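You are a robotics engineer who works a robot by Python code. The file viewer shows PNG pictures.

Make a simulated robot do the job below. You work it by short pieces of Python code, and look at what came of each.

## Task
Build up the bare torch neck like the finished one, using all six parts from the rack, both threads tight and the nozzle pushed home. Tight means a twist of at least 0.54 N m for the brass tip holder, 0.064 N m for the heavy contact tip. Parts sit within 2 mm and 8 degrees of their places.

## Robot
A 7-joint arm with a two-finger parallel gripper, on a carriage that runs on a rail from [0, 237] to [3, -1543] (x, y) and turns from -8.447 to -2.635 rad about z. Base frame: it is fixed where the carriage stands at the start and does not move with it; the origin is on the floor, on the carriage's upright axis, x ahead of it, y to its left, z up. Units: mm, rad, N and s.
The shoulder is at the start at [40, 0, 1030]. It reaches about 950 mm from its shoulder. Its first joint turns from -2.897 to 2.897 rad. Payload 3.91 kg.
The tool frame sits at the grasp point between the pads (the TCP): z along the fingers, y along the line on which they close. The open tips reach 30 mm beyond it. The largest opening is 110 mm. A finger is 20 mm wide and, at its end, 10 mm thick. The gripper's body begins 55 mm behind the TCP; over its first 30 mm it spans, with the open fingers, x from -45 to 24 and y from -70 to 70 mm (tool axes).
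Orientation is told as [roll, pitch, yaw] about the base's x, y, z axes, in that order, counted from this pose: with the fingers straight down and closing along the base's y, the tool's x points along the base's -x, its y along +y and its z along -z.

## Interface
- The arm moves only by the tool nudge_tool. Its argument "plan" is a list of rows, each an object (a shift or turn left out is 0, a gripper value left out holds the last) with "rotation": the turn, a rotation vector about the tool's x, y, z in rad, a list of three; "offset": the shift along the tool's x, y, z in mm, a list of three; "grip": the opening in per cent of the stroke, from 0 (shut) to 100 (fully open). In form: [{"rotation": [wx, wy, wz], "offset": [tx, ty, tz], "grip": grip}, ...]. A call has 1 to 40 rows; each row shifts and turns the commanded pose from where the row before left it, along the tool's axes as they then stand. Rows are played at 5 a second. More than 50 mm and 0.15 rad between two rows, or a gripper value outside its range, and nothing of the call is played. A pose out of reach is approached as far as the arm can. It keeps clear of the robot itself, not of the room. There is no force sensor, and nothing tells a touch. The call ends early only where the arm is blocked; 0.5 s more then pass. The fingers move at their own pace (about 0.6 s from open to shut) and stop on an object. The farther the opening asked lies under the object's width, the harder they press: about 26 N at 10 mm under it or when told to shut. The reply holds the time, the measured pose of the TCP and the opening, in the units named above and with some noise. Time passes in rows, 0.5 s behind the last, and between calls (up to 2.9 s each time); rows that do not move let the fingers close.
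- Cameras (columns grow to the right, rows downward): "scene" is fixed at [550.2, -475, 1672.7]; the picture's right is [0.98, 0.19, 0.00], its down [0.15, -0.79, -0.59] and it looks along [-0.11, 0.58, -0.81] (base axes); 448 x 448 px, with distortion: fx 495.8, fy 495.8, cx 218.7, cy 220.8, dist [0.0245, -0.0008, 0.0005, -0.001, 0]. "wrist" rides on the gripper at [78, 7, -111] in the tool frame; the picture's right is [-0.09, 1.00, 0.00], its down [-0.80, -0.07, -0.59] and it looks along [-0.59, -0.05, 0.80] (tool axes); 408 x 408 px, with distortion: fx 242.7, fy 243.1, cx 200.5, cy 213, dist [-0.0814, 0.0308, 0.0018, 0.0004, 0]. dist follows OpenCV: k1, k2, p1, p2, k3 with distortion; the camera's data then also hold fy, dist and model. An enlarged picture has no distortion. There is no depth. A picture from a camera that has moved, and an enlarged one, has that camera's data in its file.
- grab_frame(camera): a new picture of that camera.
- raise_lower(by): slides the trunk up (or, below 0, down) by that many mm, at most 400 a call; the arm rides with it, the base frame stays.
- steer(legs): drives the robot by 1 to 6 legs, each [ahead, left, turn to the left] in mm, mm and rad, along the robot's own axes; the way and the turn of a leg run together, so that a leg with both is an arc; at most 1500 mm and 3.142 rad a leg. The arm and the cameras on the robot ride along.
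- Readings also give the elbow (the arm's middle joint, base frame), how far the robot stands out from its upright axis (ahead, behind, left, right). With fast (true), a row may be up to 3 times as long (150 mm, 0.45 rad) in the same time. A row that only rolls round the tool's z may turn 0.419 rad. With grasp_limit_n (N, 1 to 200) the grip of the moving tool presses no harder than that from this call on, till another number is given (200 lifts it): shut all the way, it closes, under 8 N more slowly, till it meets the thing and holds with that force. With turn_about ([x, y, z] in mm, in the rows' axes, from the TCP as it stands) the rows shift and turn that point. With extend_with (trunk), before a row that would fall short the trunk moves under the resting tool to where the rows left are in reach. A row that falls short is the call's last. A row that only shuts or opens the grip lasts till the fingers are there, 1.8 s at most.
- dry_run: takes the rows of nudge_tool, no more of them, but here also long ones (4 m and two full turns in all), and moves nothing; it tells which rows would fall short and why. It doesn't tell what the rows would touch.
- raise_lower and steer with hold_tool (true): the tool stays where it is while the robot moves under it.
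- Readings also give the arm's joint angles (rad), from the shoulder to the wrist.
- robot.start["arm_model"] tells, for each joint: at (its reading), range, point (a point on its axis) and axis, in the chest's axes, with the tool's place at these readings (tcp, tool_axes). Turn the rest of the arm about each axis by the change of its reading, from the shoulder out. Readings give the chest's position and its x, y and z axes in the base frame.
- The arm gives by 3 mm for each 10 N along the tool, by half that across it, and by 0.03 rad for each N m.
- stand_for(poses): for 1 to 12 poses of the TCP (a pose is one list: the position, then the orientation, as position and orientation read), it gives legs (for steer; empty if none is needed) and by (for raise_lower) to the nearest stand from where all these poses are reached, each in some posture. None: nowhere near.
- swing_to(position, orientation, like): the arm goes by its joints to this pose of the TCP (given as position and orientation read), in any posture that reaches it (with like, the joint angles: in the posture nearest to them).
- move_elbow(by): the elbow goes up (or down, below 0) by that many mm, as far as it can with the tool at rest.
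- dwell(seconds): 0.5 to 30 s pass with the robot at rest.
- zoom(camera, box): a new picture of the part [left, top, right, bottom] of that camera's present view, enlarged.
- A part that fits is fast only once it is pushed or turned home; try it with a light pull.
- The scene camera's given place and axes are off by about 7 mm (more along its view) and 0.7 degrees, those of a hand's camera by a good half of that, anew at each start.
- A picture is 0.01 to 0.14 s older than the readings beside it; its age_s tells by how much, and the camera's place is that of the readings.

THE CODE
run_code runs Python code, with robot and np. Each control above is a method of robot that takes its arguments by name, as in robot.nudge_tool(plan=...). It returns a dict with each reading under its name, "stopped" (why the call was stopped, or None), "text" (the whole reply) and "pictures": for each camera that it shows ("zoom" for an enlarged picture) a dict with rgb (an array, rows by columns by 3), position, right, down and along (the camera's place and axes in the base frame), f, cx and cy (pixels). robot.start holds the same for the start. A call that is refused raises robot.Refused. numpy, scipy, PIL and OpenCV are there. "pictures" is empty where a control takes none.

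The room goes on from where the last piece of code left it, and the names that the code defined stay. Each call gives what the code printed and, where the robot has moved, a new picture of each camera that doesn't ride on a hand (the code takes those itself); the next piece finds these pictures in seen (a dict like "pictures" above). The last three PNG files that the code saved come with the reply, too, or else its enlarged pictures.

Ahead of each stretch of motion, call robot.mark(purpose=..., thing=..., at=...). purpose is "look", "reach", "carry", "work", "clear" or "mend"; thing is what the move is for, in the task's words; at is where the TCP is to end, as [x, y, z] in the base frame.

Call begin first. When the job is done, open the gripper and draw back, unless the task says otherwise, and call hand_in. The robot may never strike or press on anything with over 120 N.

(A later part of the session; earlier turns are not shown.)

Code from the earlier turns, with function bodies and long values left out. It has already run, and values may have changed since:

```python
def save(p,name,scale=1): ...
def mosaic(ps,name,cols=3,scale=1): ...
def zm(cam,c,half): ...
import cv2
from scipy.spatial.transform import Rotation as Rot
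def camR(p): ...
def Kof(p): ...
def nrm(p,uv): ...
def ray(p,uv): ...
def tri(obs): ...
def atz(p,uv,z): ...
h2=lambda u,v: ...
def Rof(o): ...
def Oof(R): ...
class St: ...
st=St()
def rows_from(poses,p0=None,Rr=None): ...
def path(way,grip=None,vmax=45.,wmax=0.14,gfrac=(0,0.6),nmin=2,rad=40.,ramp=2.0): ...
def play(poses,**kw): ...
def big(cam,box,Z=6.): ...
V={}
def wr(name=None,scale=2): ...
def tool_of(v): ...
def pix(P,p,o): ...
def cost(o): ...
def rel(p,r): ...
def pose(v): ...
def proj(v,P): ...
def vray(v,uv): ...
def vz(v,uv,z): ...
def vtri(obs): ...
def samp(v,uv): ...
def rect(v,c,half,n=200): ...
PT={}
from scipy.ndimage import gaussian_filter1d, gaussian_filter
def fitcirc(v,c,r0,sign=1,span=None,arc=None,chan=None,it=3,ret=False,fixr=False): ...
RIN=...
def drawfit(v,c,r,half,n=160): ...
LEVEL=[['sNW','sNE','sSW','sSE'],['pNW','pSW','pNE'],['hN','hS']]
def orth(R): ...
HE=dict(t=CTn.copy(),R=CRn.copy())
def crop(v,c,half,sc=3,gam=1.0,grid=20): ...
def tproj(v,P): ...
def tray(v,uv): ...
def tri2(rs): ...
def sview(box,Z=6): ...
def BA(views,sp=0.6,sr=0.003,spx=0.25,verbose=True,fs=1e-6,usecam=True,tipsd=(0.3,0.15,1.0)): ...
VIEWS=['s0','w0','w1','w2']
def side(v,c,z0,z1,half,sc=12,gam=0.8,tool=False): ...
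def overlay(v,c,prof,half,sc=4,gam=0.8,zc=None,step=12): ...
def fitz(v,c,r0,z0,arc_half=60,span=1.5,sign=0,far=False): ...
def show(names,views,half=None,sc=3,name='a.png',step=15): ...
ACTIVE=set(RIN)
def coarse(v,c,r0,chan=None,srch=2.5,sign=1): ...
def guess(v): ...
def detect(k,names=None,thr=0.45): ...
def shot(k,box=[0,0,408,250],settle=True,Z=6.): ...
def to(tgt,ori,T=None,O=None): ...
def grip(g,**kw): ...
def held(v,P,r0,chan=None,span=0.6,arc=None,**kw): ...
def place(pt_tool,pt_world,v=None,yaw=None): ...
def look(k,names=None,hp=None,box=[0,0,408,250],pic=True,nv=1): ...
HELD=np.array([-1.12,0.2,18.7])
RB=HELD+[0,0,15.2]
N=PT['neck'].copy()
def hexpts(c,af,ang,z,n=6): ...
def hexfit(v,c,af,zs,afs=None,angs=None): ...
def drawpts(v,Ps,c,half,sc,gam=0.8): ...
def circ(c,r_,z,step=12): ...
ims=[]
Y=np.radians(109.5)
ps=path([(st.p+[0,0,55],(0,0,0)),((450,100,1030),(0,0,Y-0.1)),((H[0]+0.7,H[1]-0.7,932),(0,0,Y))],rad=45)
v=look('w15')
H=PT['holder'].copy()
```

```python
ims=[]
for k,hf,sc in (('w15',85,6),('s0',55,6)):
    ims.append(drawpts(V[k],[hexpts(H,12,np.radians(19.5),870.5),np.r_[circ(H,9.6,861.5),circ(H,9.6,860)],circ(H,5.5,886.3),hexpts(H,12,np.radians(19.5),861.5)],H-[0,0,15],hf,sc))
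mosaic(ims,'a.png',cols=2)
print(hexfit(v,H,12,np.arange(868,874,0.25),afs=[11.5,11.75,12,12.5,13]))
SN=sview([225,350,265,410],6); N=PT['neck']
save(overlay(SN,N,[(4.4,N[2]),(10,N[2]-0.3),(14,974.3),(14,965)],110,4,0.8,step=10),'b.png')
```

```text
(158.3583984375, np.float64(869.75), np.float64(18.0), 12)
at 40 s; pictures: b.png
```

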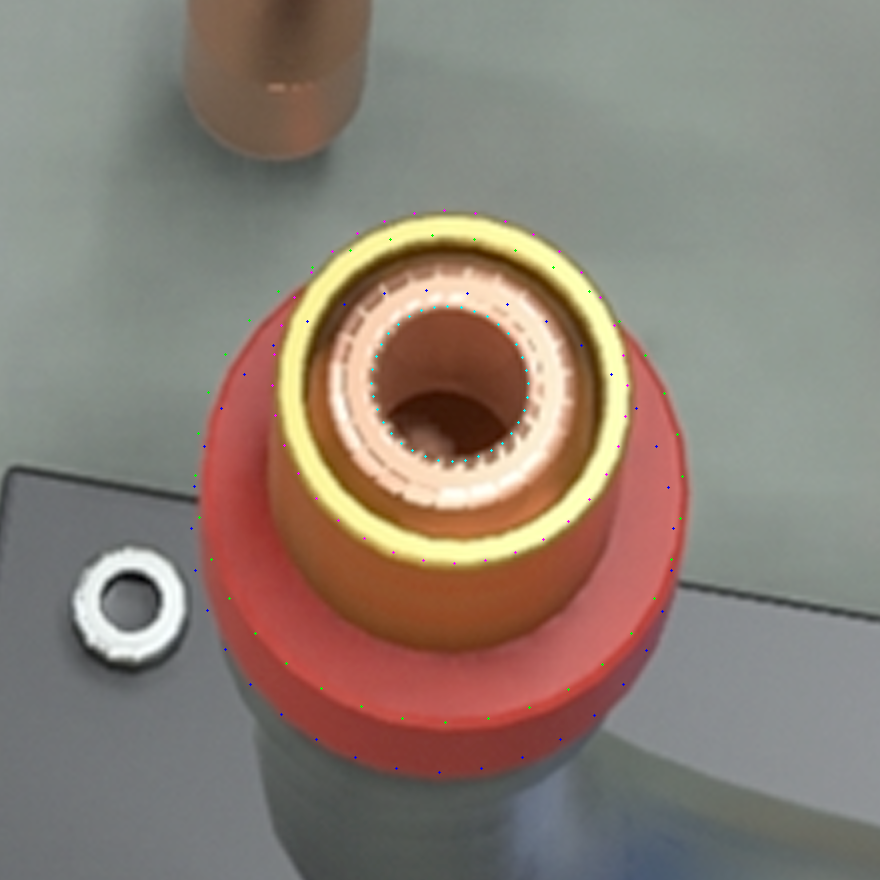

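View /workdir/runs/start0/a.png

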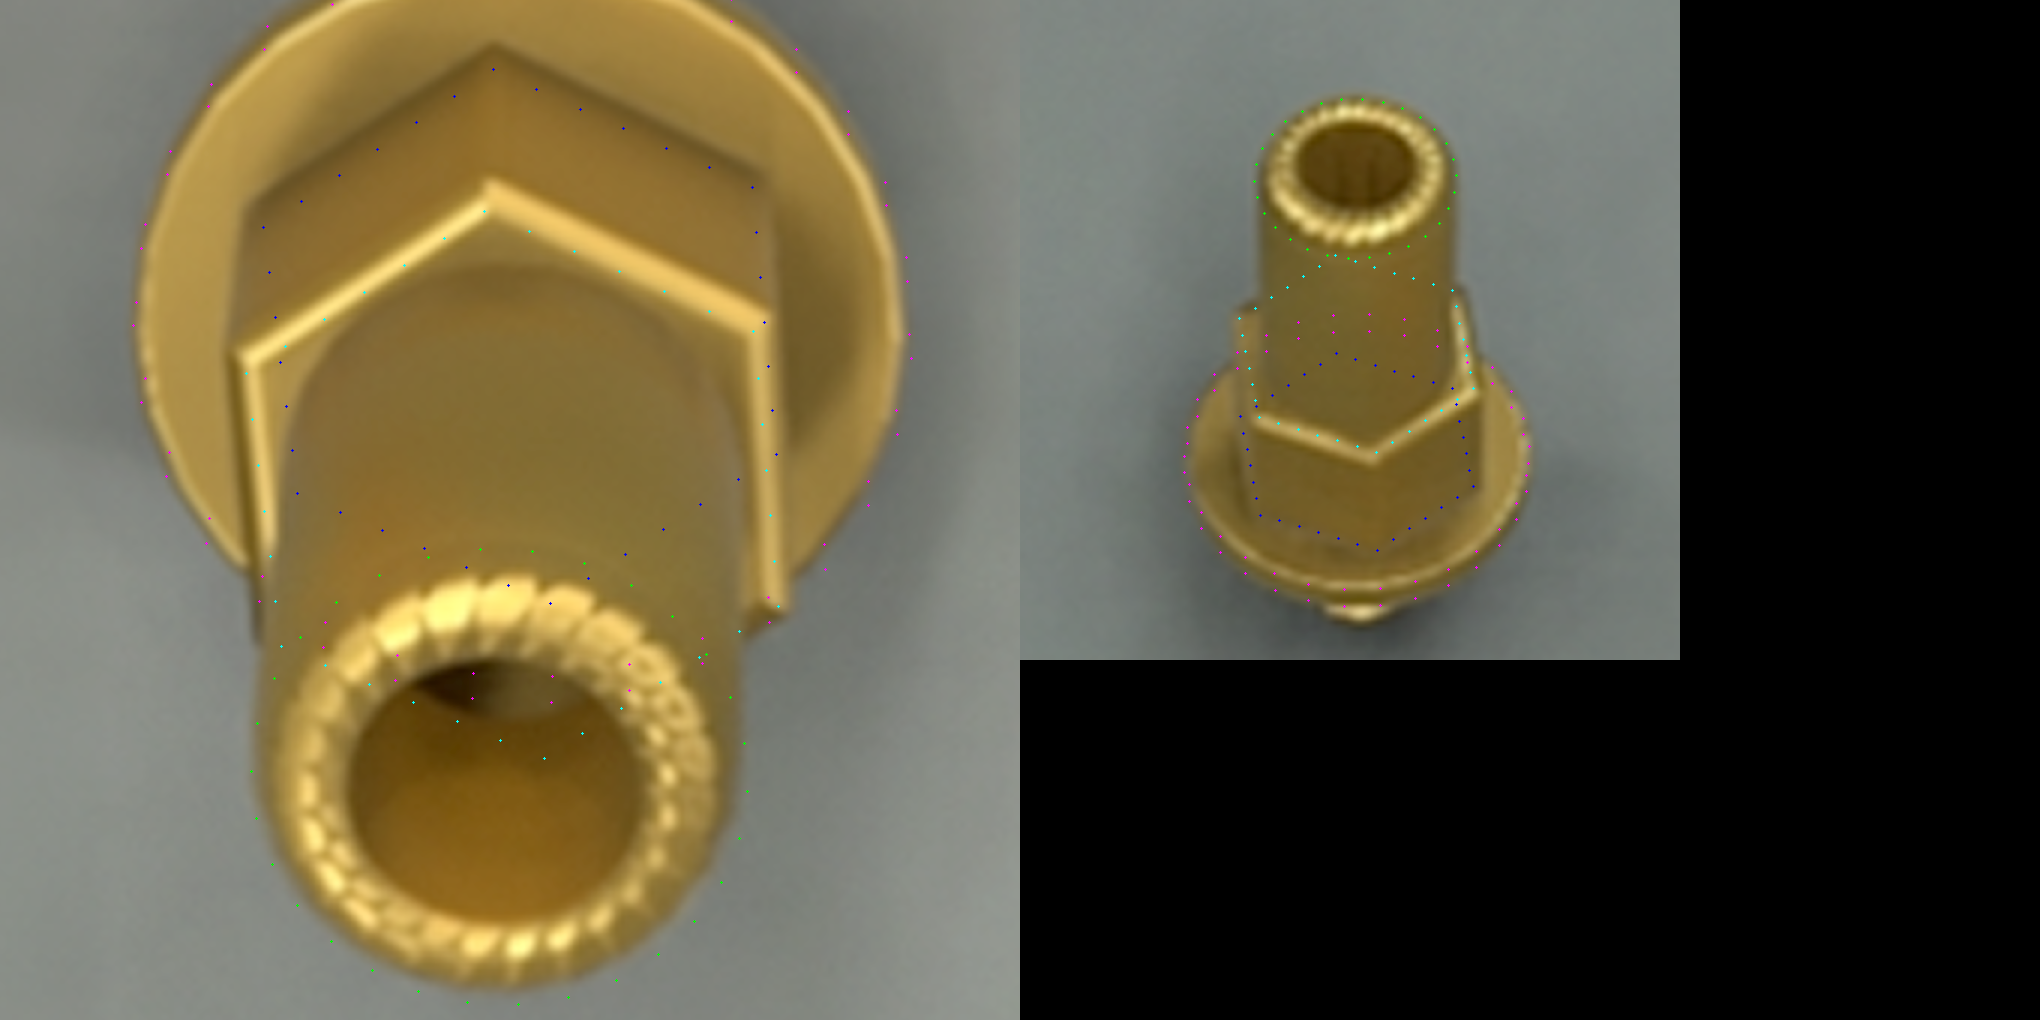

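```python
play(path([place([0,0,7.4],H,v,yaw=np.radians(109.2))],vmax=14,ramp=2.5))
v=look('w16',hp=[0,0,20]); H=PT['holder'].copy(); HELD=v['Rt'].T@(H-v['T']); print(H,'top in tool',HELD,'tip z',(v['T']+v['Rt']@HE['tip'])[2])
```

```text
t 41.4 cmd [446.77 116.61 892.79] [0.    0.    1.906] | meas [447.1, 117.1, 893.1] [0.0, -0.005, 1.907] w 31.0 q [-0.138, 0.396, 0.161, 2.119, -0.096, 0.634, -1.541] chest [-0.0, -0.5, 1029.9]  
[('hN', 0.91, [0.9, -0.3]), ('holder', 'bad', 3.67, 0.08), ('sNW', 0.93, [0.8, -0.3])]
cost 97.1 dof 285 handeye [  77.519   10.757 -116.906] [ 7.85   5.413 -5.447] sd [0.265 0.207 0.788 1.091 1.016 1.03 ] camoff [-3.881 -4.538  4.172 -5.283 -6.081  3.28 ] tip [-0.179  0.065 31.209]
w16 n 2 rms 0.02 true-read [-0.56  0.26 -0.14] [ 0.2  0.  -0.1] cam [-0.13 -0.2  -0.1 ] [-0.2  0.7  0.1] true-cmd [-0.33  0.75  0.28] [4.9 1.7 1. ]
read [447.0, 117.1, 893.2] [0.0, -0.005, 1.907] 31.0 true [446.436 117.361 893.064] [-0.    -0.005  1.907]
[445.319 118.461 886.979] top in tool [-1.375  0.692  6.092] tip z 861.8566001667273
at 42 s; pictures: scene, b.png
```

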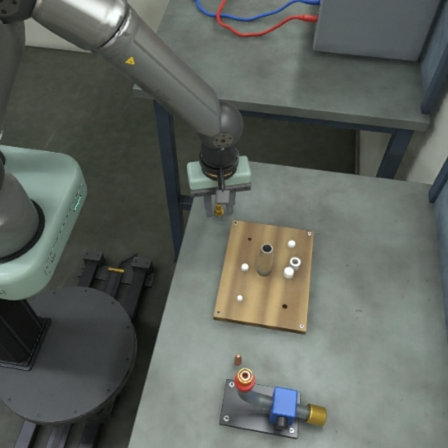

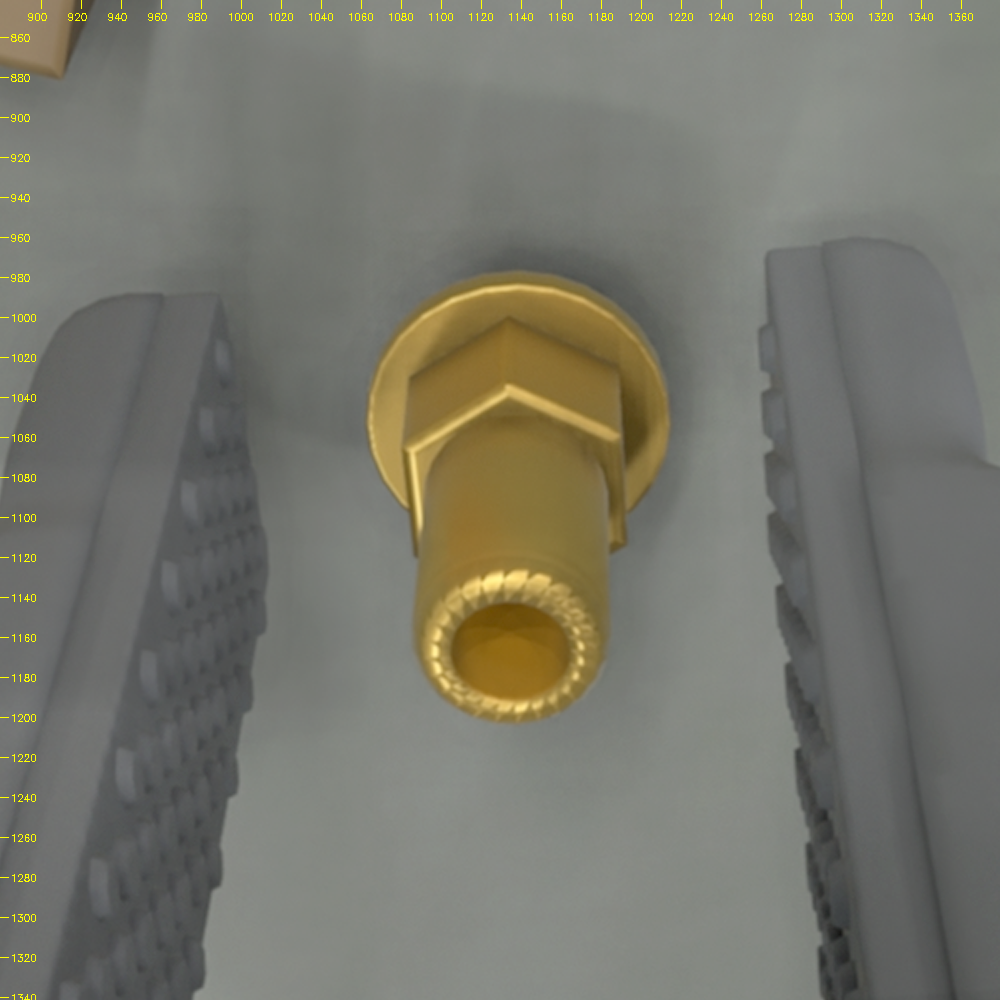

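```python
ims=[]
for k,hf,sc in (('w16',125,4),):
    ims.append(drawpts(V[k],[hexpts(H,13,np.radians(19),870.3),np.r_[circ(H,9.2,861.7),circ(H,9.5,860)],circ(H,3.5,H[2]),hexpts(H,13,np.radians(19),861.7)],H-[0,0,15],hf,sc))
mosaic(ims,'a.png',cols=1)
play(path([place([0,0,7.4],H,v)],grip=21,nmin=2,ramp=1))
v=look('w17',hp=[0,0,20],pic=False); H=PT['holder'].copy(); HELD=v['Rt'].T@(H-v['T']); print(H,'top in tool',HELD,'tip z',(v['T']+v['Rt']@HE['tip'])[2])
```

```text
t 42.5 cmd [445.66 117.67 894.1 ] [0.    0.    1.906] | meas [445.0, 118.1, 895.3] [0.0, -0.005, 1.907] w 22.8 q [-0.141, 0.393, 0.162, 2.122, -0.096, 0.635, -1.538] chest [-0.0, -0.5, 1029.9]  
[('hN', 0.9, [0.3, -0.1]), ('holder', 'bad', 3.45, 0.08), ('sNW', 0.93, [0.1, 0.1])]
cost 100.4 dof 295 handeye [  77.521   10.727 -116.89 ] [ 7.808  5.532 -5.39 ] sd [0.253 0.203 0.788 1.08  1.004 1.009] camoff [-3.835 -4.532  4.167 -5.272 -6.181  3.289] tip [-0.184  0.056 31.221]
w17 n 2 rms 0.14 true-read [ 0.05  0.19 -0.75] [0.5 0.9 0. ] cam [ 0.28  0.09 -0.67] [ 0.2 -0.   0.7] true-cmd [-0.71  0.82  0.55] [5.3 2.5 1.1]
read [444.9, 118.3, 895.4] [0.0, -0.005, 1.907] 22.8 true [444.952 118.49  894.648] [ 0.001 -0.006  1.907]
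[445.306 118.413 887.086] top in tool [ 0.233 -0.313  7.56 ] tip z 863.4278008466282
at 43 s; pictures: scene, a.png
```

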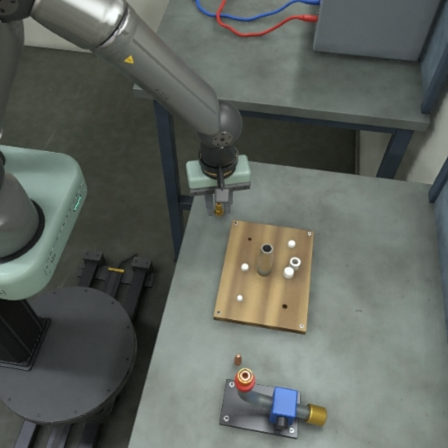

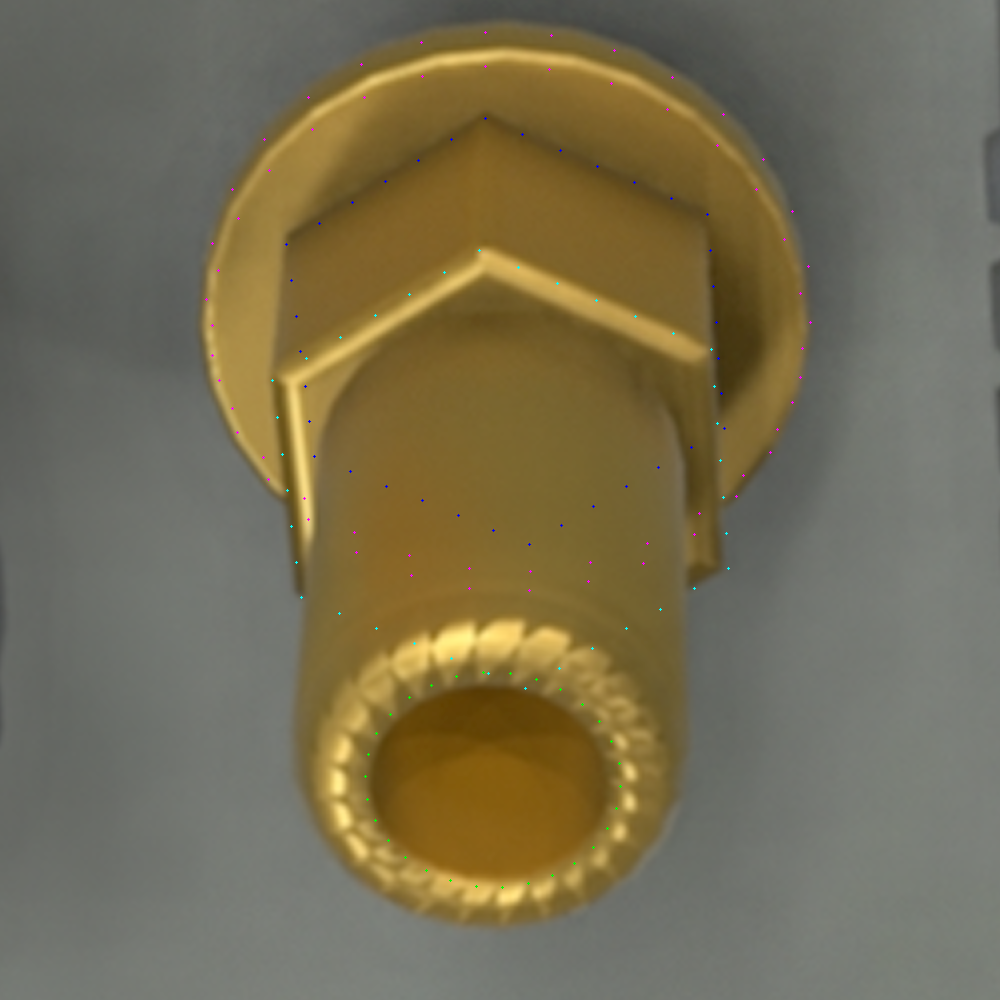

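```python
grip(0,grasp_limit_n=24); ACTIVE.discard('holder')
v=shot('w18',box=[130,110,280,240]); print(st.r['width'])
def toolview(v):
    tv=dict(v); tv['C']=HE['t']*[1,-1,-1]; tv['Rw']=np.diag([1.,-1,-1])@HE['R']; return tv
def holderpts(c,ang):  # c: centre of the top rim
    z=c[2]; return [hexpts(c,13,ang,z-16.7),np.r_[circ(c,9.35,z-25.6),circ(c,9.5,z-27.3)],circ(c,3.4,z),hexpts(c,13,ang,z-25.6)]
tv=toolview(v); c=HELD*[1,-1,-1]
print(fitcirc(tv,c,3.35,span=0.8),fitcirc(tv,c-[0,0,25.6],9.45,sign=-1,span=0.8,arc=[(-40,40)],fixr=True))
c=fitcirc(tv,c,3.35,span=0.8)[0]
save(drawpts(tv,holderpts(c,np.pi/2),c-[0,0,15],160,3),'a.png')
```

```text
t 43.6 cmd [445.66 117.67 894.1 ] [0.    0.    1.906] | meas [445.0, 118.3, 895.3] [0.0, -0.005, 1.907] w 13.7 q [-0.141, 0.393, 0.162, 2.122, -0.096, 0.635, -1.538] chest [-0.0, -0.5, 1029.9]  
13.7
(array([ 0.29 ,  0.037, -7.56 ]), np.float64(3.797942727310211), 0.07688739015474477) (array([  0.305,  -0.183, -33.16 ]), 9.45, 0.011559680977567766)
at 44 s; pictures: scene, a.png
```

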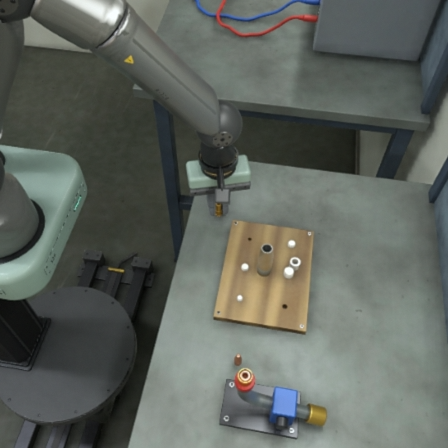

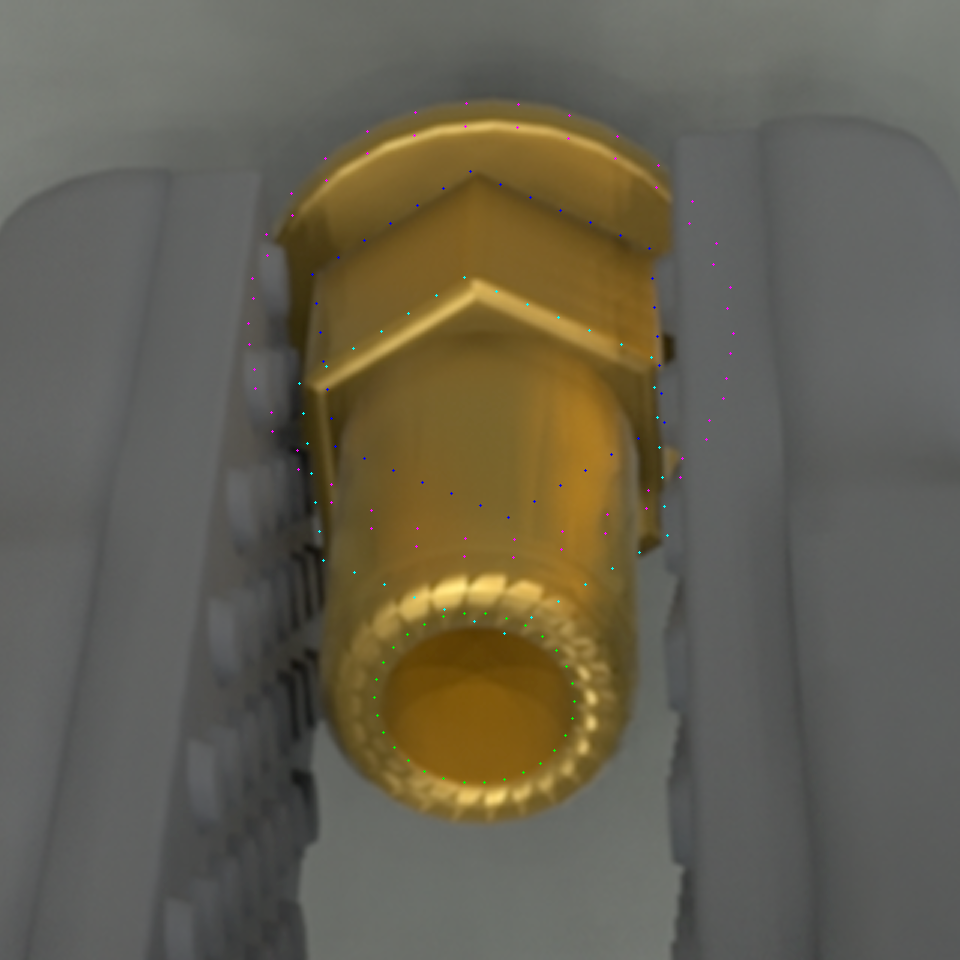

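```python
HELD=np.array([0.28,0.1,7.56]); RB=HELD+[0,0,37.2]; N=PT['neck'].copy()
robot.mark(purpose='carry',thing='brass tip holder',at=[546.3,-242.5,1033])
Y=2.33
dl=np.array([-0.5,0.8,-0.2]); tg=N+[0,0,7]-Rof((0.0,-0.004,Y))@RB-dl
ps=path([((446,116,1000),(0,0,1.93)),((tg[0]-8,tg[1]+25,1090),(0,0,Y)),(tg+[0,0,25],(0,0,Y)),(tg,(0,0,Y))],rad=60,ramp=2.5)
print(len(ps),robot.dry_run(plan=rows_from(ps))['text'])
play(ps)
v=look('w19',ACTIVE-{'neck'},RB); save(v,'a.png',0.55)
print('bottom - neck',v['T']+v['Rt']@RB-PT['neck'])
```

```text
14 every row is in reach
t 47.4 cmd [ 546.93 -243.06 1042.24] [0.   0.   2.33] | meas [546.0, -241.0, 1041.9] [-0.002, 0.003, 2.325] w 13.7 q [0.473, 0.489, 0.038, 1.47, -0.017, 1.182, -2.758] chest [-0.0, -0.5, 1029.9]  
[('diff', 0.94, [1.0, -0.6]), ('hS', 0.89, [1.0, -0.5]), ('pNE', 'x', 0.09), ('pNW', 'x', 0.34), ('pSW', 0.94, [0.9, -0.1]), ('sNE', 'x', 0.07), ('sSE', 0.95, [1.0, -0.4]), ('sSW', 'x', 0.14), ('tip', 'x', 0.23)]
cost 102.4 dof 309 handeye [  77.475   10.717 -116.912] [ 7.65   5.728 -5.588] sd [0.237 0.194 0.787 1.003 0.956 0.977] camoff [-3.812 -4.58   4.121 -5.113 -6.388  3.485] tip [-0.258  0.072 31.187]
w19 n 4 rms 0.05 true-read [-0.51 -0.05  0.33] [0.4 0.8 0.8] cam [ 0.03  0.31 -0.25] [0.3 0.6 0.6] true-cmd [-1.63  1.71  0.09] [-0.4 -2.7 -4.2]
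read [545.8, -241.3, 1042.0] [-0.002, 0.003, 2.325] 13.7 true [ 545.294 -241.347 1042.325] [-0.002  0.002  2.326]
bottom - neck [-1.014  0.769  7.302]
at 48 s; pictures: scene, b.png, a.png
```

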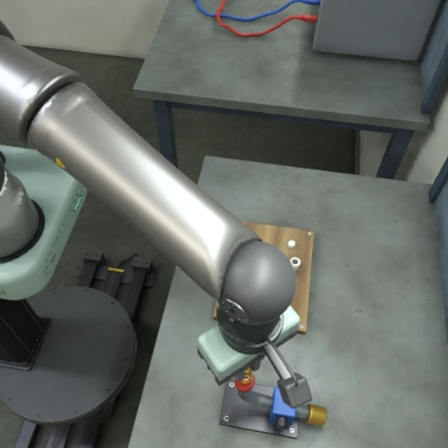

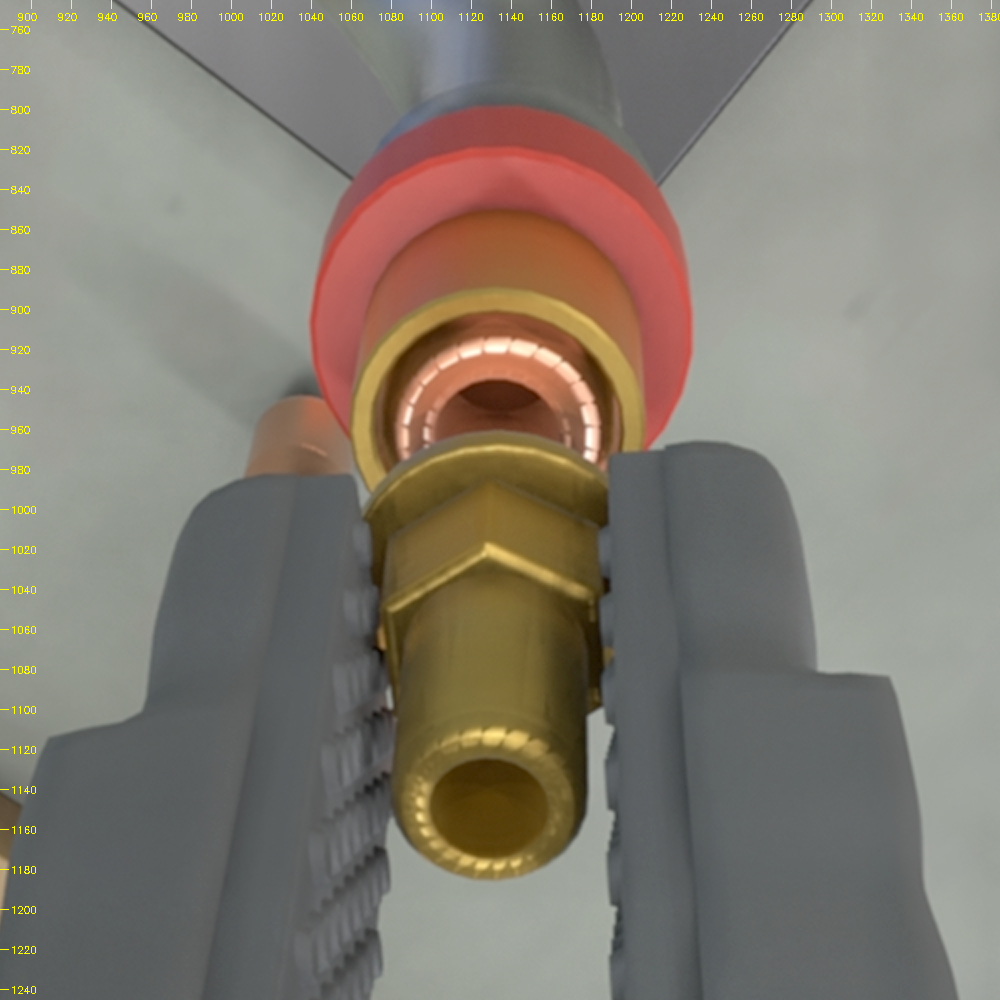

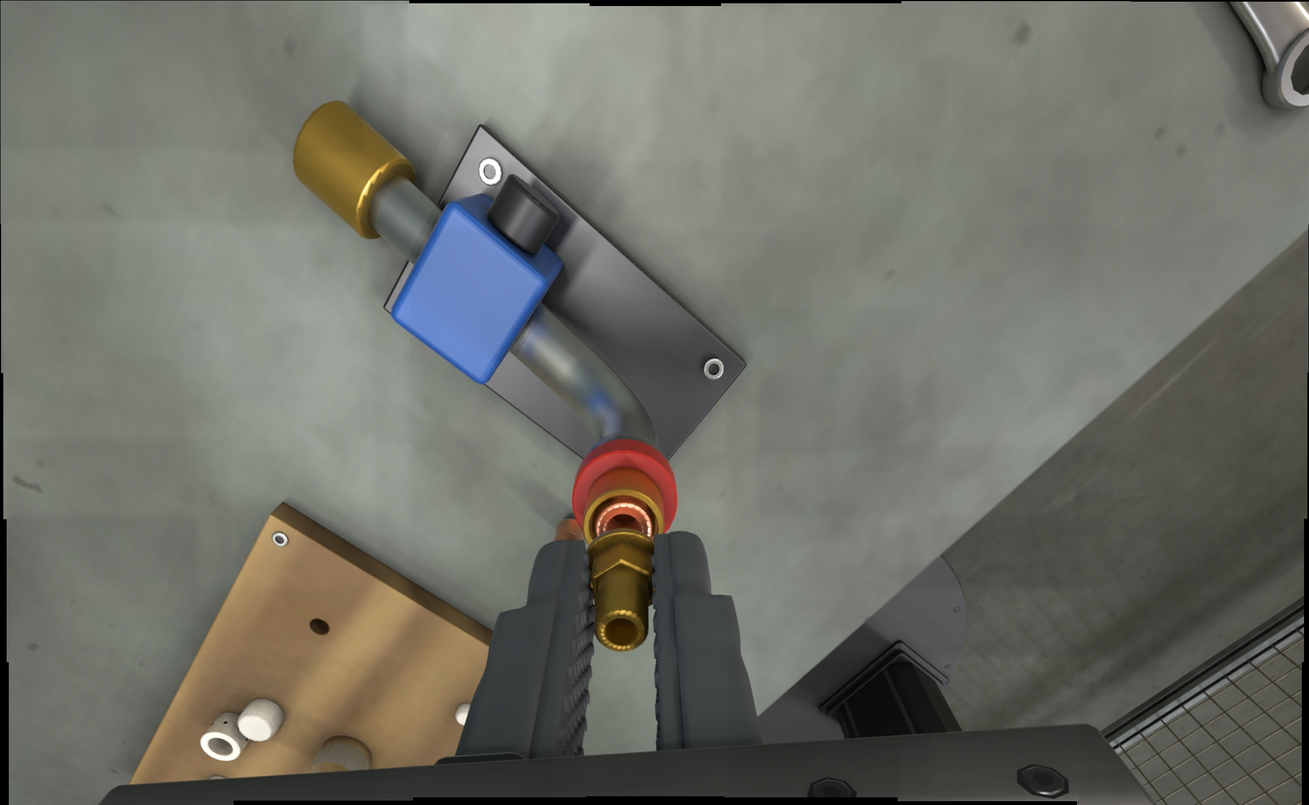

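```python
PT['pSE']=PT['pSW']+PT['pNE']-PT['pNW']; RIN['pSE']=2.08; ACTIVE.add('pSE'); LEVEL[1].append('pSE')
detect('s0',['pSE']); detect('w19',['pSE']); BA(VIEWS,verbose=1); N=PT['neck'].copy(); print(N)
a0=np.degrees(np.arctan2(v['C'][1]-N[1],v['C'][0]-N[0]))
print('neck bore',fitcirc(v,N,4.4,span=0.6,arc=[(a0-70,a0+70)],fixr=True))
print('sleeve in',fitcirc(v,N-[0,0,0.2],8.45,span=0.6,arc=[(a0-90,a0+90)],chan=[.5,.5,0]))
tv=toolview(v); c=HELD*[1,-1,-1]
print('held',fitcirc(tv,c,3.3,span=0.4),fitcirc(tv,c-[0,0,25.6],9.45,sign=-1,span=0.5,arc=[(-40,40)],fixr=True))
print('bottom - neck',v['T']+v['Rt']@RB-PT['neck'])
SN=sview([225,345,275,410],6); Hw=v['T']+v['Rt']@HELD
im1=drawpts(SN,[circ(N,4.4,N[2]),circ(Hw,9.5,Hw[2]-26.5),circ(Hw,4,Hw[2]-37.2)],N+[0,0,10],120,4,0.7)
im2=drawpts(v,[circ(N,4.4,N[2]),circ(N,10,N[2]-.5),circ(Hw,3.3,Hw[2]),circ(Hw,9.35,Hw[2]-25.6)],N+[0,0,22],160,3,0.7)
mosaic([im1,im2],'c.png',cols=2)
```

```text
[('pSE', 0.95, [0.0, -0.0])]
[('pSE', 0.94, [-0.0, 0.0])]
cost 102.7 dof 311 handeye [  77.483   10.709 -116.906] [ 7.631  5.76  -5.563] sd [0.236 0.192 0.787 1.002 0.952 0.974] camoff [-3.8   -4.569  4.121 -5.094 -6.418  3.461] tip [-0.252  0.069 31.192]
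w19 n 5 rms 0.05 true-read [-0.48 -0.04  0.38] [0.3 0.8 0.9] cam [ 0.07  0.34 -0.19] [0.2 0.7 0.7] true-cmd [-1.61  1.71  0.14] [-0.5 -2.7 -4.1]
[ 546.542 -242.413  990.247]
neck bore (array([ 546.618, -242.219,  990.247]), 4.4, 0.010487644114422384)
sleeve in (array([ 546.885, -242.599,  990.047]), np.float64(8.623945620458704), 0.029257210987085988)
held (array([-0.162, -0.034, -7.56 ]), np.float64(3.2592199100543335), 0.02025290523553909) (array([  0.211,  -0.215, -33.16 ]), 9.45, 0.006657051077644574)
bottom - neck [-0.983  0.775  7.372]
at 48 s; pictures: c.png
```

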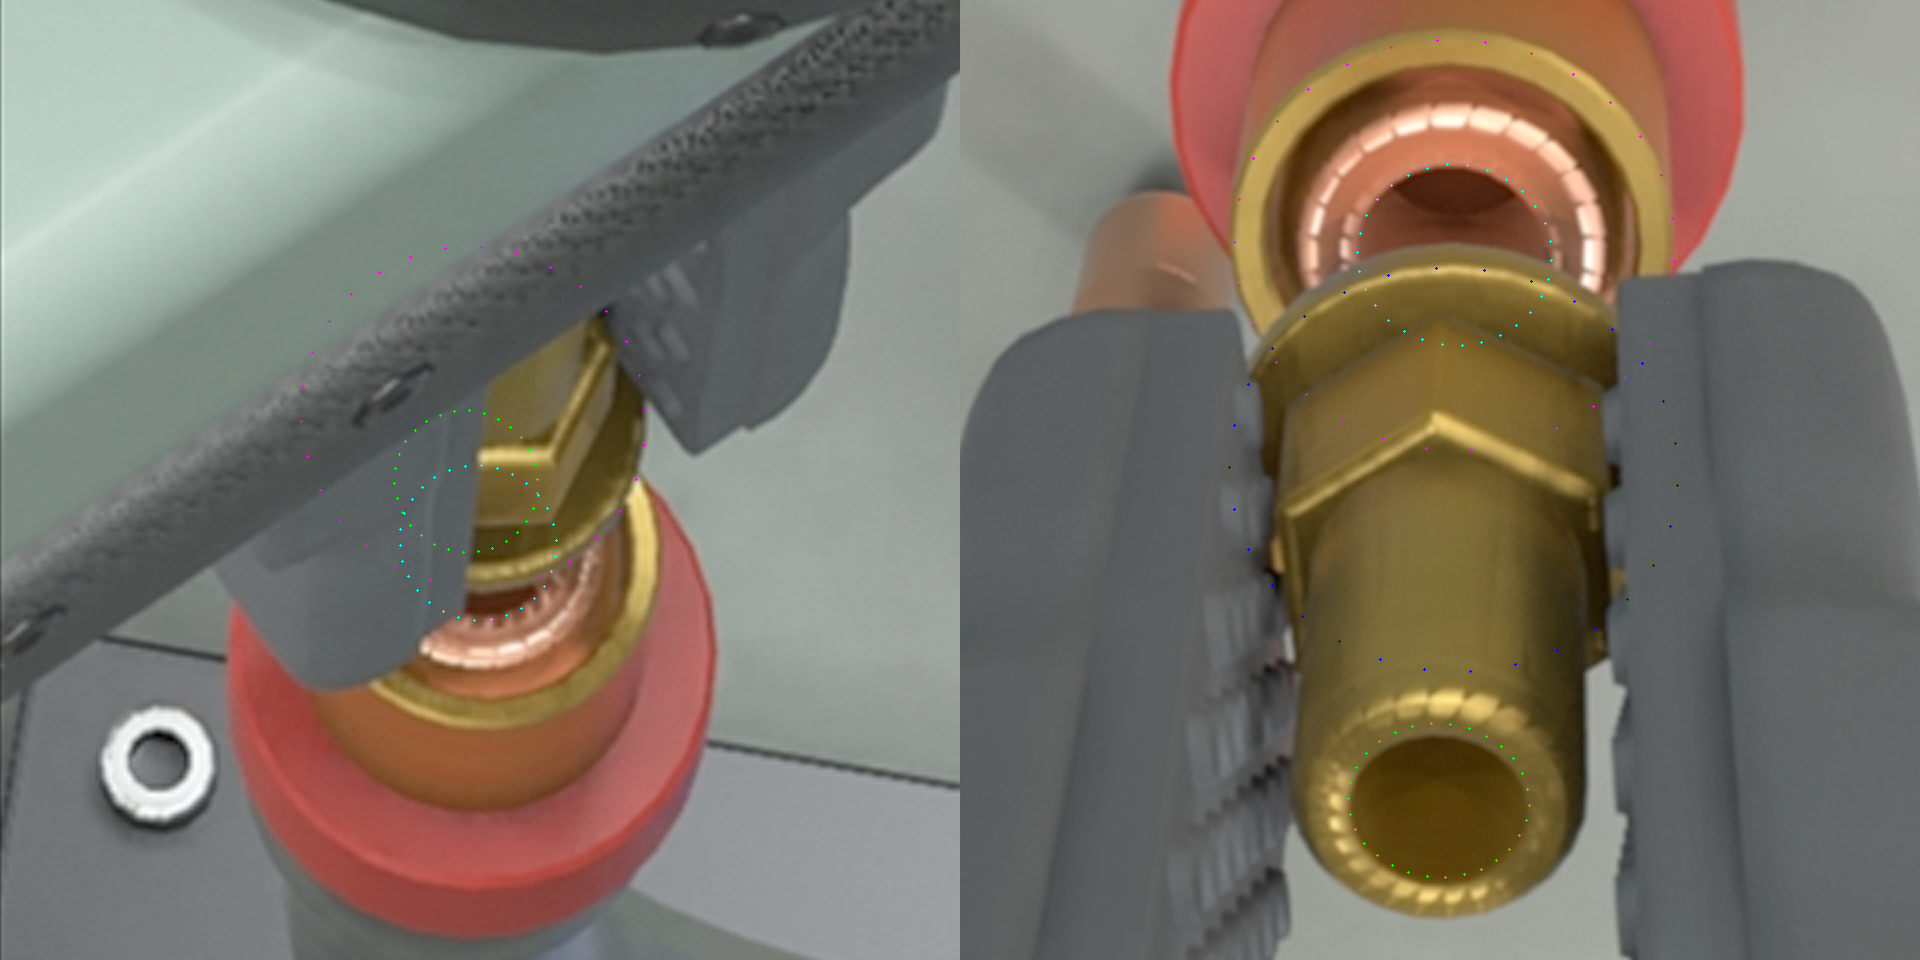

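```python
HELD=np.array([0.22,-0.05,7.56]); RB=HELD+[0,0,37.2]
play(path([place(RB,N+[0,0,1.8],v)],vmax=3,ramp=1.))
v=look('w20',['diff','hS','pSW','pSE','sSE'],RB,pic=False)
print('bottom - neck',v['T']+v['Rt']@RB-PT['neck'])
```

```text
t 48.8 cmd [ 547.84 -243.98 1036.67] [0.   0.   2.33] | meas [546.7, -243.5, 1036.2] [-0.002, 0.003, 2.325] w 13.7 q [0.475, 0.497, 0.038, 1.473, -0.019, 1.169, -2.759] chest [-0.0, -0.5, 1029.9]  
[('diff', 0.94, [0.2, -0.8]), ('hS', 0.89, [0.1, -0.9]), ('pSE', 0.93, [-0.0, -1.1]), ('pSW', 0.93, [-0.1, -1.0]), ('sSE', 0.95, [0.2, -0.9])]
cost 106.5 dof 327 handeye [  77.465   10.658 -116.895] [ 7.585  5.753 -5.513] sd [0.226 0.186 0.787 0.952 0.916 0.949] camoff [-3.73  -4.56   4.094 -5.056 -6.361  3.395] tip [-0.277  0.018 31.199]
w20 n 5 rms 0.06 true-read [ 0.07  0.82 -0.33] [0.4 0.  0.8] cam [ 0.1   0.28 -0.65] [ 0.1 -0.1  0.1] true-cmd [-1.17  1.39 -0.6 ] [-0.5 -3.5 -4.2]
read [546.6, -243.4, 1036.4] [-0.002, 0.003, 2.325] 13.7 true [ 546.671 -242.583 1036.067] [-0.002  0.003  2.326]
bottom - neck [ 0.45  -0.198  1.084]
at 49 s; pictures: scene, 772_zoom.png, 773_zoom.png, 774_zoom.png
```

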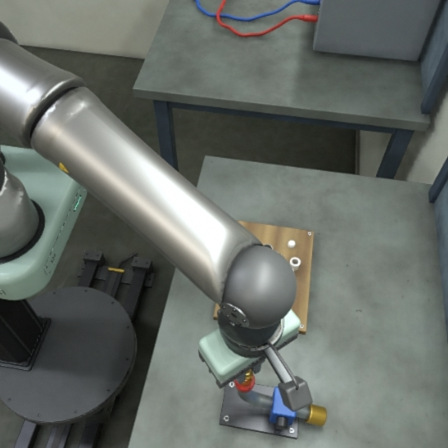

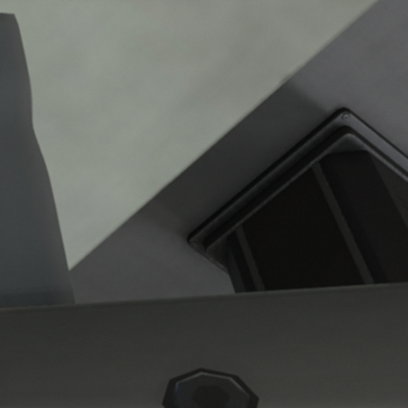

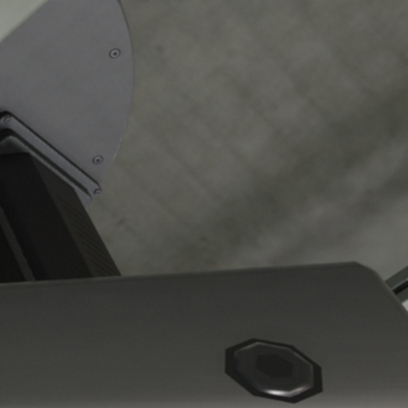

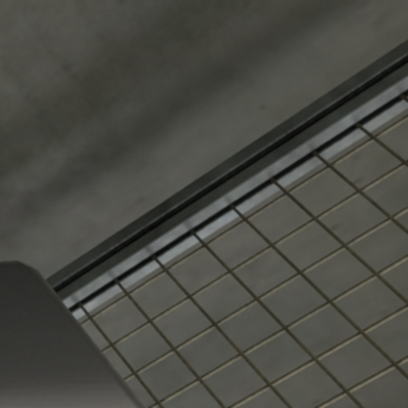

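```python
N=PT['neck'].copy()
play(path([place(RB,N+[0,0,0.2],v),place(RB,N+[0,0,-4],v)],vmax=2,ramp=1.,rad=.5))
v=look('w21',['diff','hS','pSW','pSE','sSE'],RB)
def heldstate(v,hp=None):
    tv=toolview(v); c=(HELD if hp is None else hp)*[1,-1,-1]
    a=fitcirc(tv,c,3.3,span=0.6);b=fitcirc(tv,c-[0,0,25.6],9.45,sign=-1,span=0.6,arc=[(-40,40)],fixr=True)
    print('held top',a[0],round(a[1],2),'flange',b[0])
heldstate(v)
print('bottom - neck',v['T']+v['Rt']@RB-PT['neck'])
```

```text
t 50.3 cmd [ 547.39 -243.78 1031.58] [0.   0.   2.33] | meas [546.5, -242.5, 1031.8] [-0.004, 0.003, 2.325] w 13.7 q [0.475, 0.499, 0.04, 1.48, -0.017, 1.159, -2.759] chest [-0.1, -0.5, 1029.9]  
[('diff', 0.94, [0.7, 0.6]), ('hS', 0.89, [0.6, 0.4]), ('pSE', 0.94, [0.5, 0.3]), ('pSW', 0.94, [0.5, 0.3]), ('sSE', 0.95, [0.7, 0.4])]
cost 111.2 dof 343 handeye [  77.465   10.666 -116.892] [ 7.563  5.819 -5.532] sd [0.22  0.182 0.786 0.916 0.89  0.93 ] camoff [-3.694 -4.479  4.147 -5.043 -6.367  3.367] tip [-0.282  0.036 31.201]
w21 n 5 rms 0.07 true-read [-0.51 -0.1  -0.07] [-0.9 -0.1  0.7] cam [ 1.53 -0.71 -0.01] [-0.6 -0.7 -0.8] true-cmd [-1.41  1.18 -0.05] [-0.3 -5.1 -4.3]
read [546.5, -242.5, 1031.6] [-0.004, 0.003, 2.325] 13.7 true [ 545.985 -242.603 1031.53 ] [-0.003  0.004  2.326]
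held top [-0.185  0.001 -7.56 ] 3.26 flange [  0.185  -0.174 -33.16 ]
bottom - neck [-0.14  -0.238 -3.467]
at 51 s; pictures: scene, b.png
```

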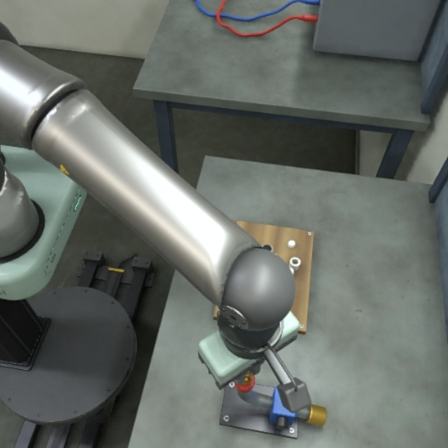

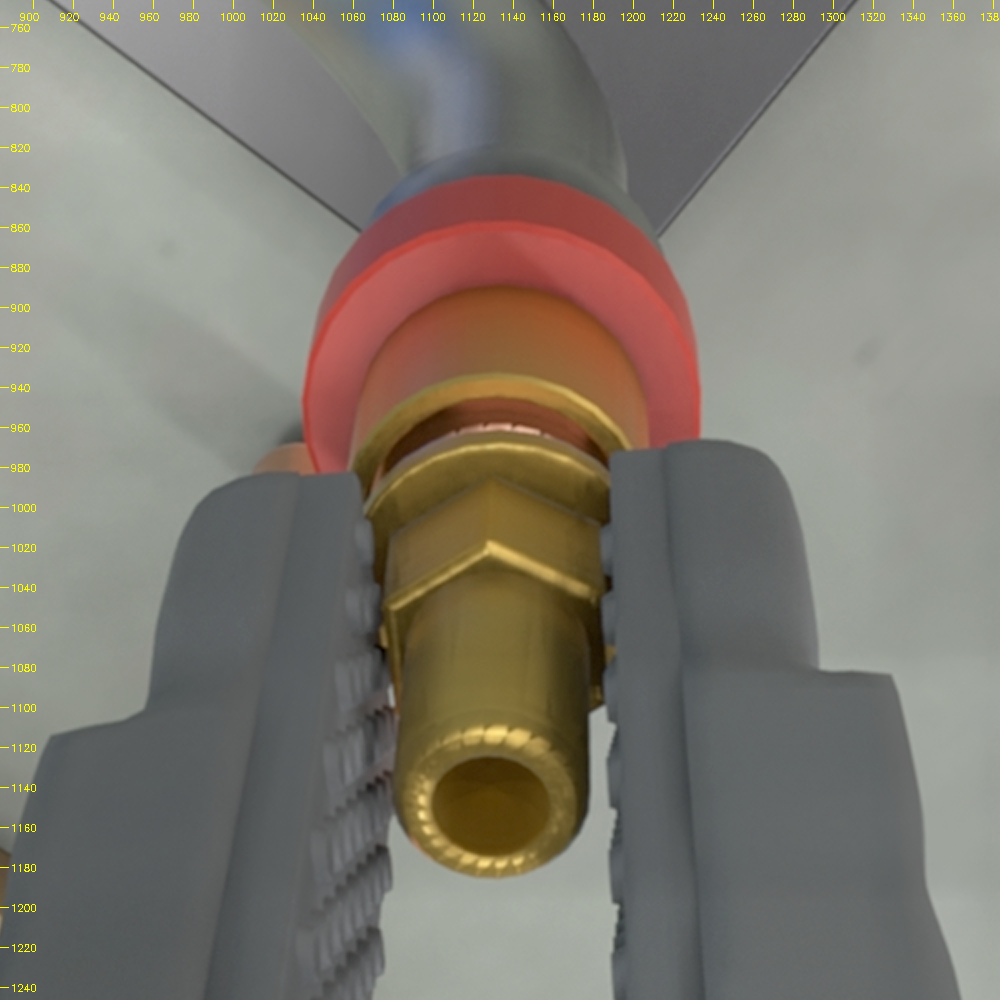

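```python
play(path([(st.p+[0.1,0.15,-3.5],(0,0,st.yaw))],vmax=2,ramp=1.))
v=look('w22',['diff','hS','pSW','pSE','sSE'],RB)
heldstate(v)
print('bottom - neck',v['T']+v['Rt']@RB-PT['neck'])
```

```text
t 51.6 cmd [ 547.49 -243.63 1028.08] [0.   0.   2.33] | meas [545.7, -241.8, 1030.1] [-0.004, 0.005, 2.325] w 13.7 q [0.475, 0.501, 0.04, 1.484, -0.019, 1.152, -2.759] chest [-0.3, -0.3, 1030.0]  
[('diff', 0.94, [-0.3, -0.2]), ('hS', 0.89, [-0.3, -0.0]), ('pSE', 0.94, [-0.6, 0.3]), ('pSW', 0.94, [-0.4, 0.4]), ('sSE', 0.95, [-0.4, -0.0])]
cost 113.7 dof 359 handeye [  77.495   10.685 -116.894] [ 7.542  5.78  -5.584] sd [0.214 0.178 0.786 0.888 0.868 0.915] camoff [-3.747 -4.465  4.148 -4.998 -6.251  3.381] tip [-0.254  0.047 31.196]
w22 n 5 rms 0.05 true-read [ 0.36 -0.37  0.46] [-0.1 -0.2  0.8] cam [-0.42 -0.3   0.24] [ 0.9 -0.6 -0.7] true-cmd [-1.34  1.45  2.48] [-1.  -6.6 -4.2]
read [545.8, -241.8, 1030.1] [-0.004, 0.005, 2.325] 13.7 true [ 546.155 -242.174 1030.561] [-0.004  0.005  2.326]
held top [ 0.205  0.02  -7.56 ] 3.27 flange [  0.339  -0.202 -33.16 ]
bottom - neck [ 0.129  0.124 -4.438]
at 52 s; pictures: scene, b.png
```

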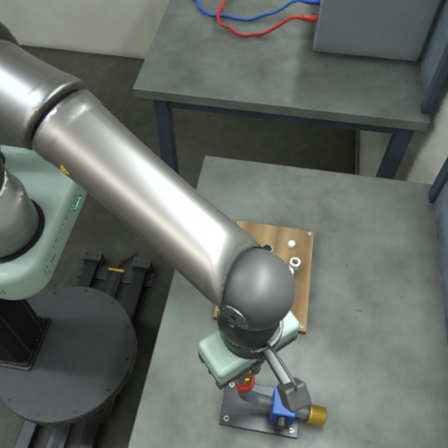

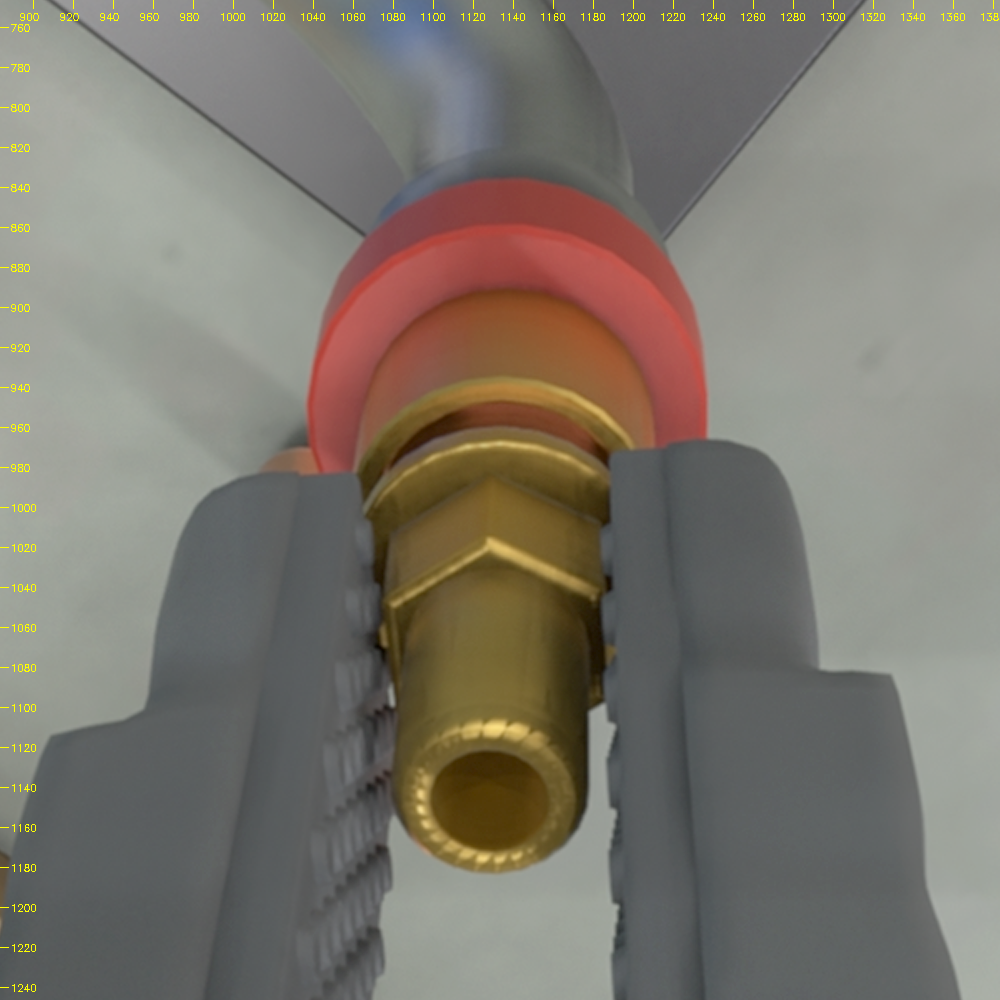

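```python
def roll(dyaw,wmax=0.40,ramp=1.5,g=None,pre=[],**kw):
    n=max(1,int(np.ceil(abs(dyaw)/wmax+ramp-0.5)))
    while True:
        tt=np.arange(n)+.5; vv=np.minimum(1,np.minimum(tt,n-tt)/ramp); vv=vv/vv.sum()*dyaw
        if abs(vv).max()<=wmax+1e-9: break
        n+=1
    rows=[{'rotation':[0,0,float(-a)]} for a in vv]
    if g is not None: rows[0]['grip']=float(g); st.grip=g
    r=robot.nudge_tool(plan=pre+rows,**kw)
    st.r=r; st.yaw+=dyaw; st.R=st.R@Rot.from_rotvec([0,0,-dyaw]).as_matrix(); st.log.append((st.p.copy(),Oof(st.R),r))
    print('t',r['t'],'cmd',st.p.round(2),'yaw',round(st.yaw,4),Oof(st.R).round(4),'| meas',r['position'],r['orientation'],'w',r['width'],'q',r['joint angles'],'STOP' if r['stopped'] else '',r['stopped'] or '')
    return r
robot.mark(purpose='work',thing='brass tip holder',at=[546.3,-242.3,1029])
roll(-5*np.pi/3)
v=look('w23',None,RB); save(v,'a.png',0.5)
heldstate(v)
print('bottom - neck',v['T']+v['Rt']@RB-PT['neck'])
```

```text
t 55.5 cmd [ 547.49 -243.63 1028.08] yaw -2.906 [ 0.     0.    -2.906] | meas [545.7, -242.8, 1029.9] [0.0, 0.002, -2.905] w 13.7 q [-0.216, 0.744, -1.075, 1.48, 0.665, 1.312, 1.988]  
[('hS', 0.89, [-0.6, -0.2]), ('neck', 'x', 0.19), ('pNE', 0.93, [-0.6, -0.3]), ('pNW', 0.96, [-0.7, -0.4]), ('pSE', 0.71, [-0.6, -0.4]), ('pSW', 0.95, [-0.7, -0.4]), ('sSE', 0.96, [-0.6, -0.2]), ('sSW', 0.91, [-0.7, -0.2]), ('tip', 0.94, [-0.7, -0.3])]
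cost 119.5 dof 381 handeye [  77.529   10.691 -116.85 ] [ 7.596  5.691 -5.468] sd [0.197 0.169 0.783 0.823 0.834 0.884] camoff [-3.768 -4.384  4.188 -4.988 -6.122  3.246] tip [-0.21   0.042 31.245]
w23 n 8 rms 0.13 true-read [ 0.27  0.24 -0.3 ] [ 0.4 -0.9 -0.2] cam [ 1.21 -0.1   0.41] [ 0.5  0.6 -0.9] true-cmd [-1.52  1.07  1.52] [ 0.8 -2.9 -0.2]
read [545.7, -242.8, 1029.9] [0.0, 0.002, -2.906] 13.7 true [ 545.973 -242.563 1029.602] [-0.     0.003 -2.906]
held top [ 0.057 -0.059 -7.56 ] 3.42 flange [  0.367  -0.074 -33.16 ]
bottom - neck [-0.12   0.061 -5.391]
at 56 s; pictures: scene, b.png, a.png
```

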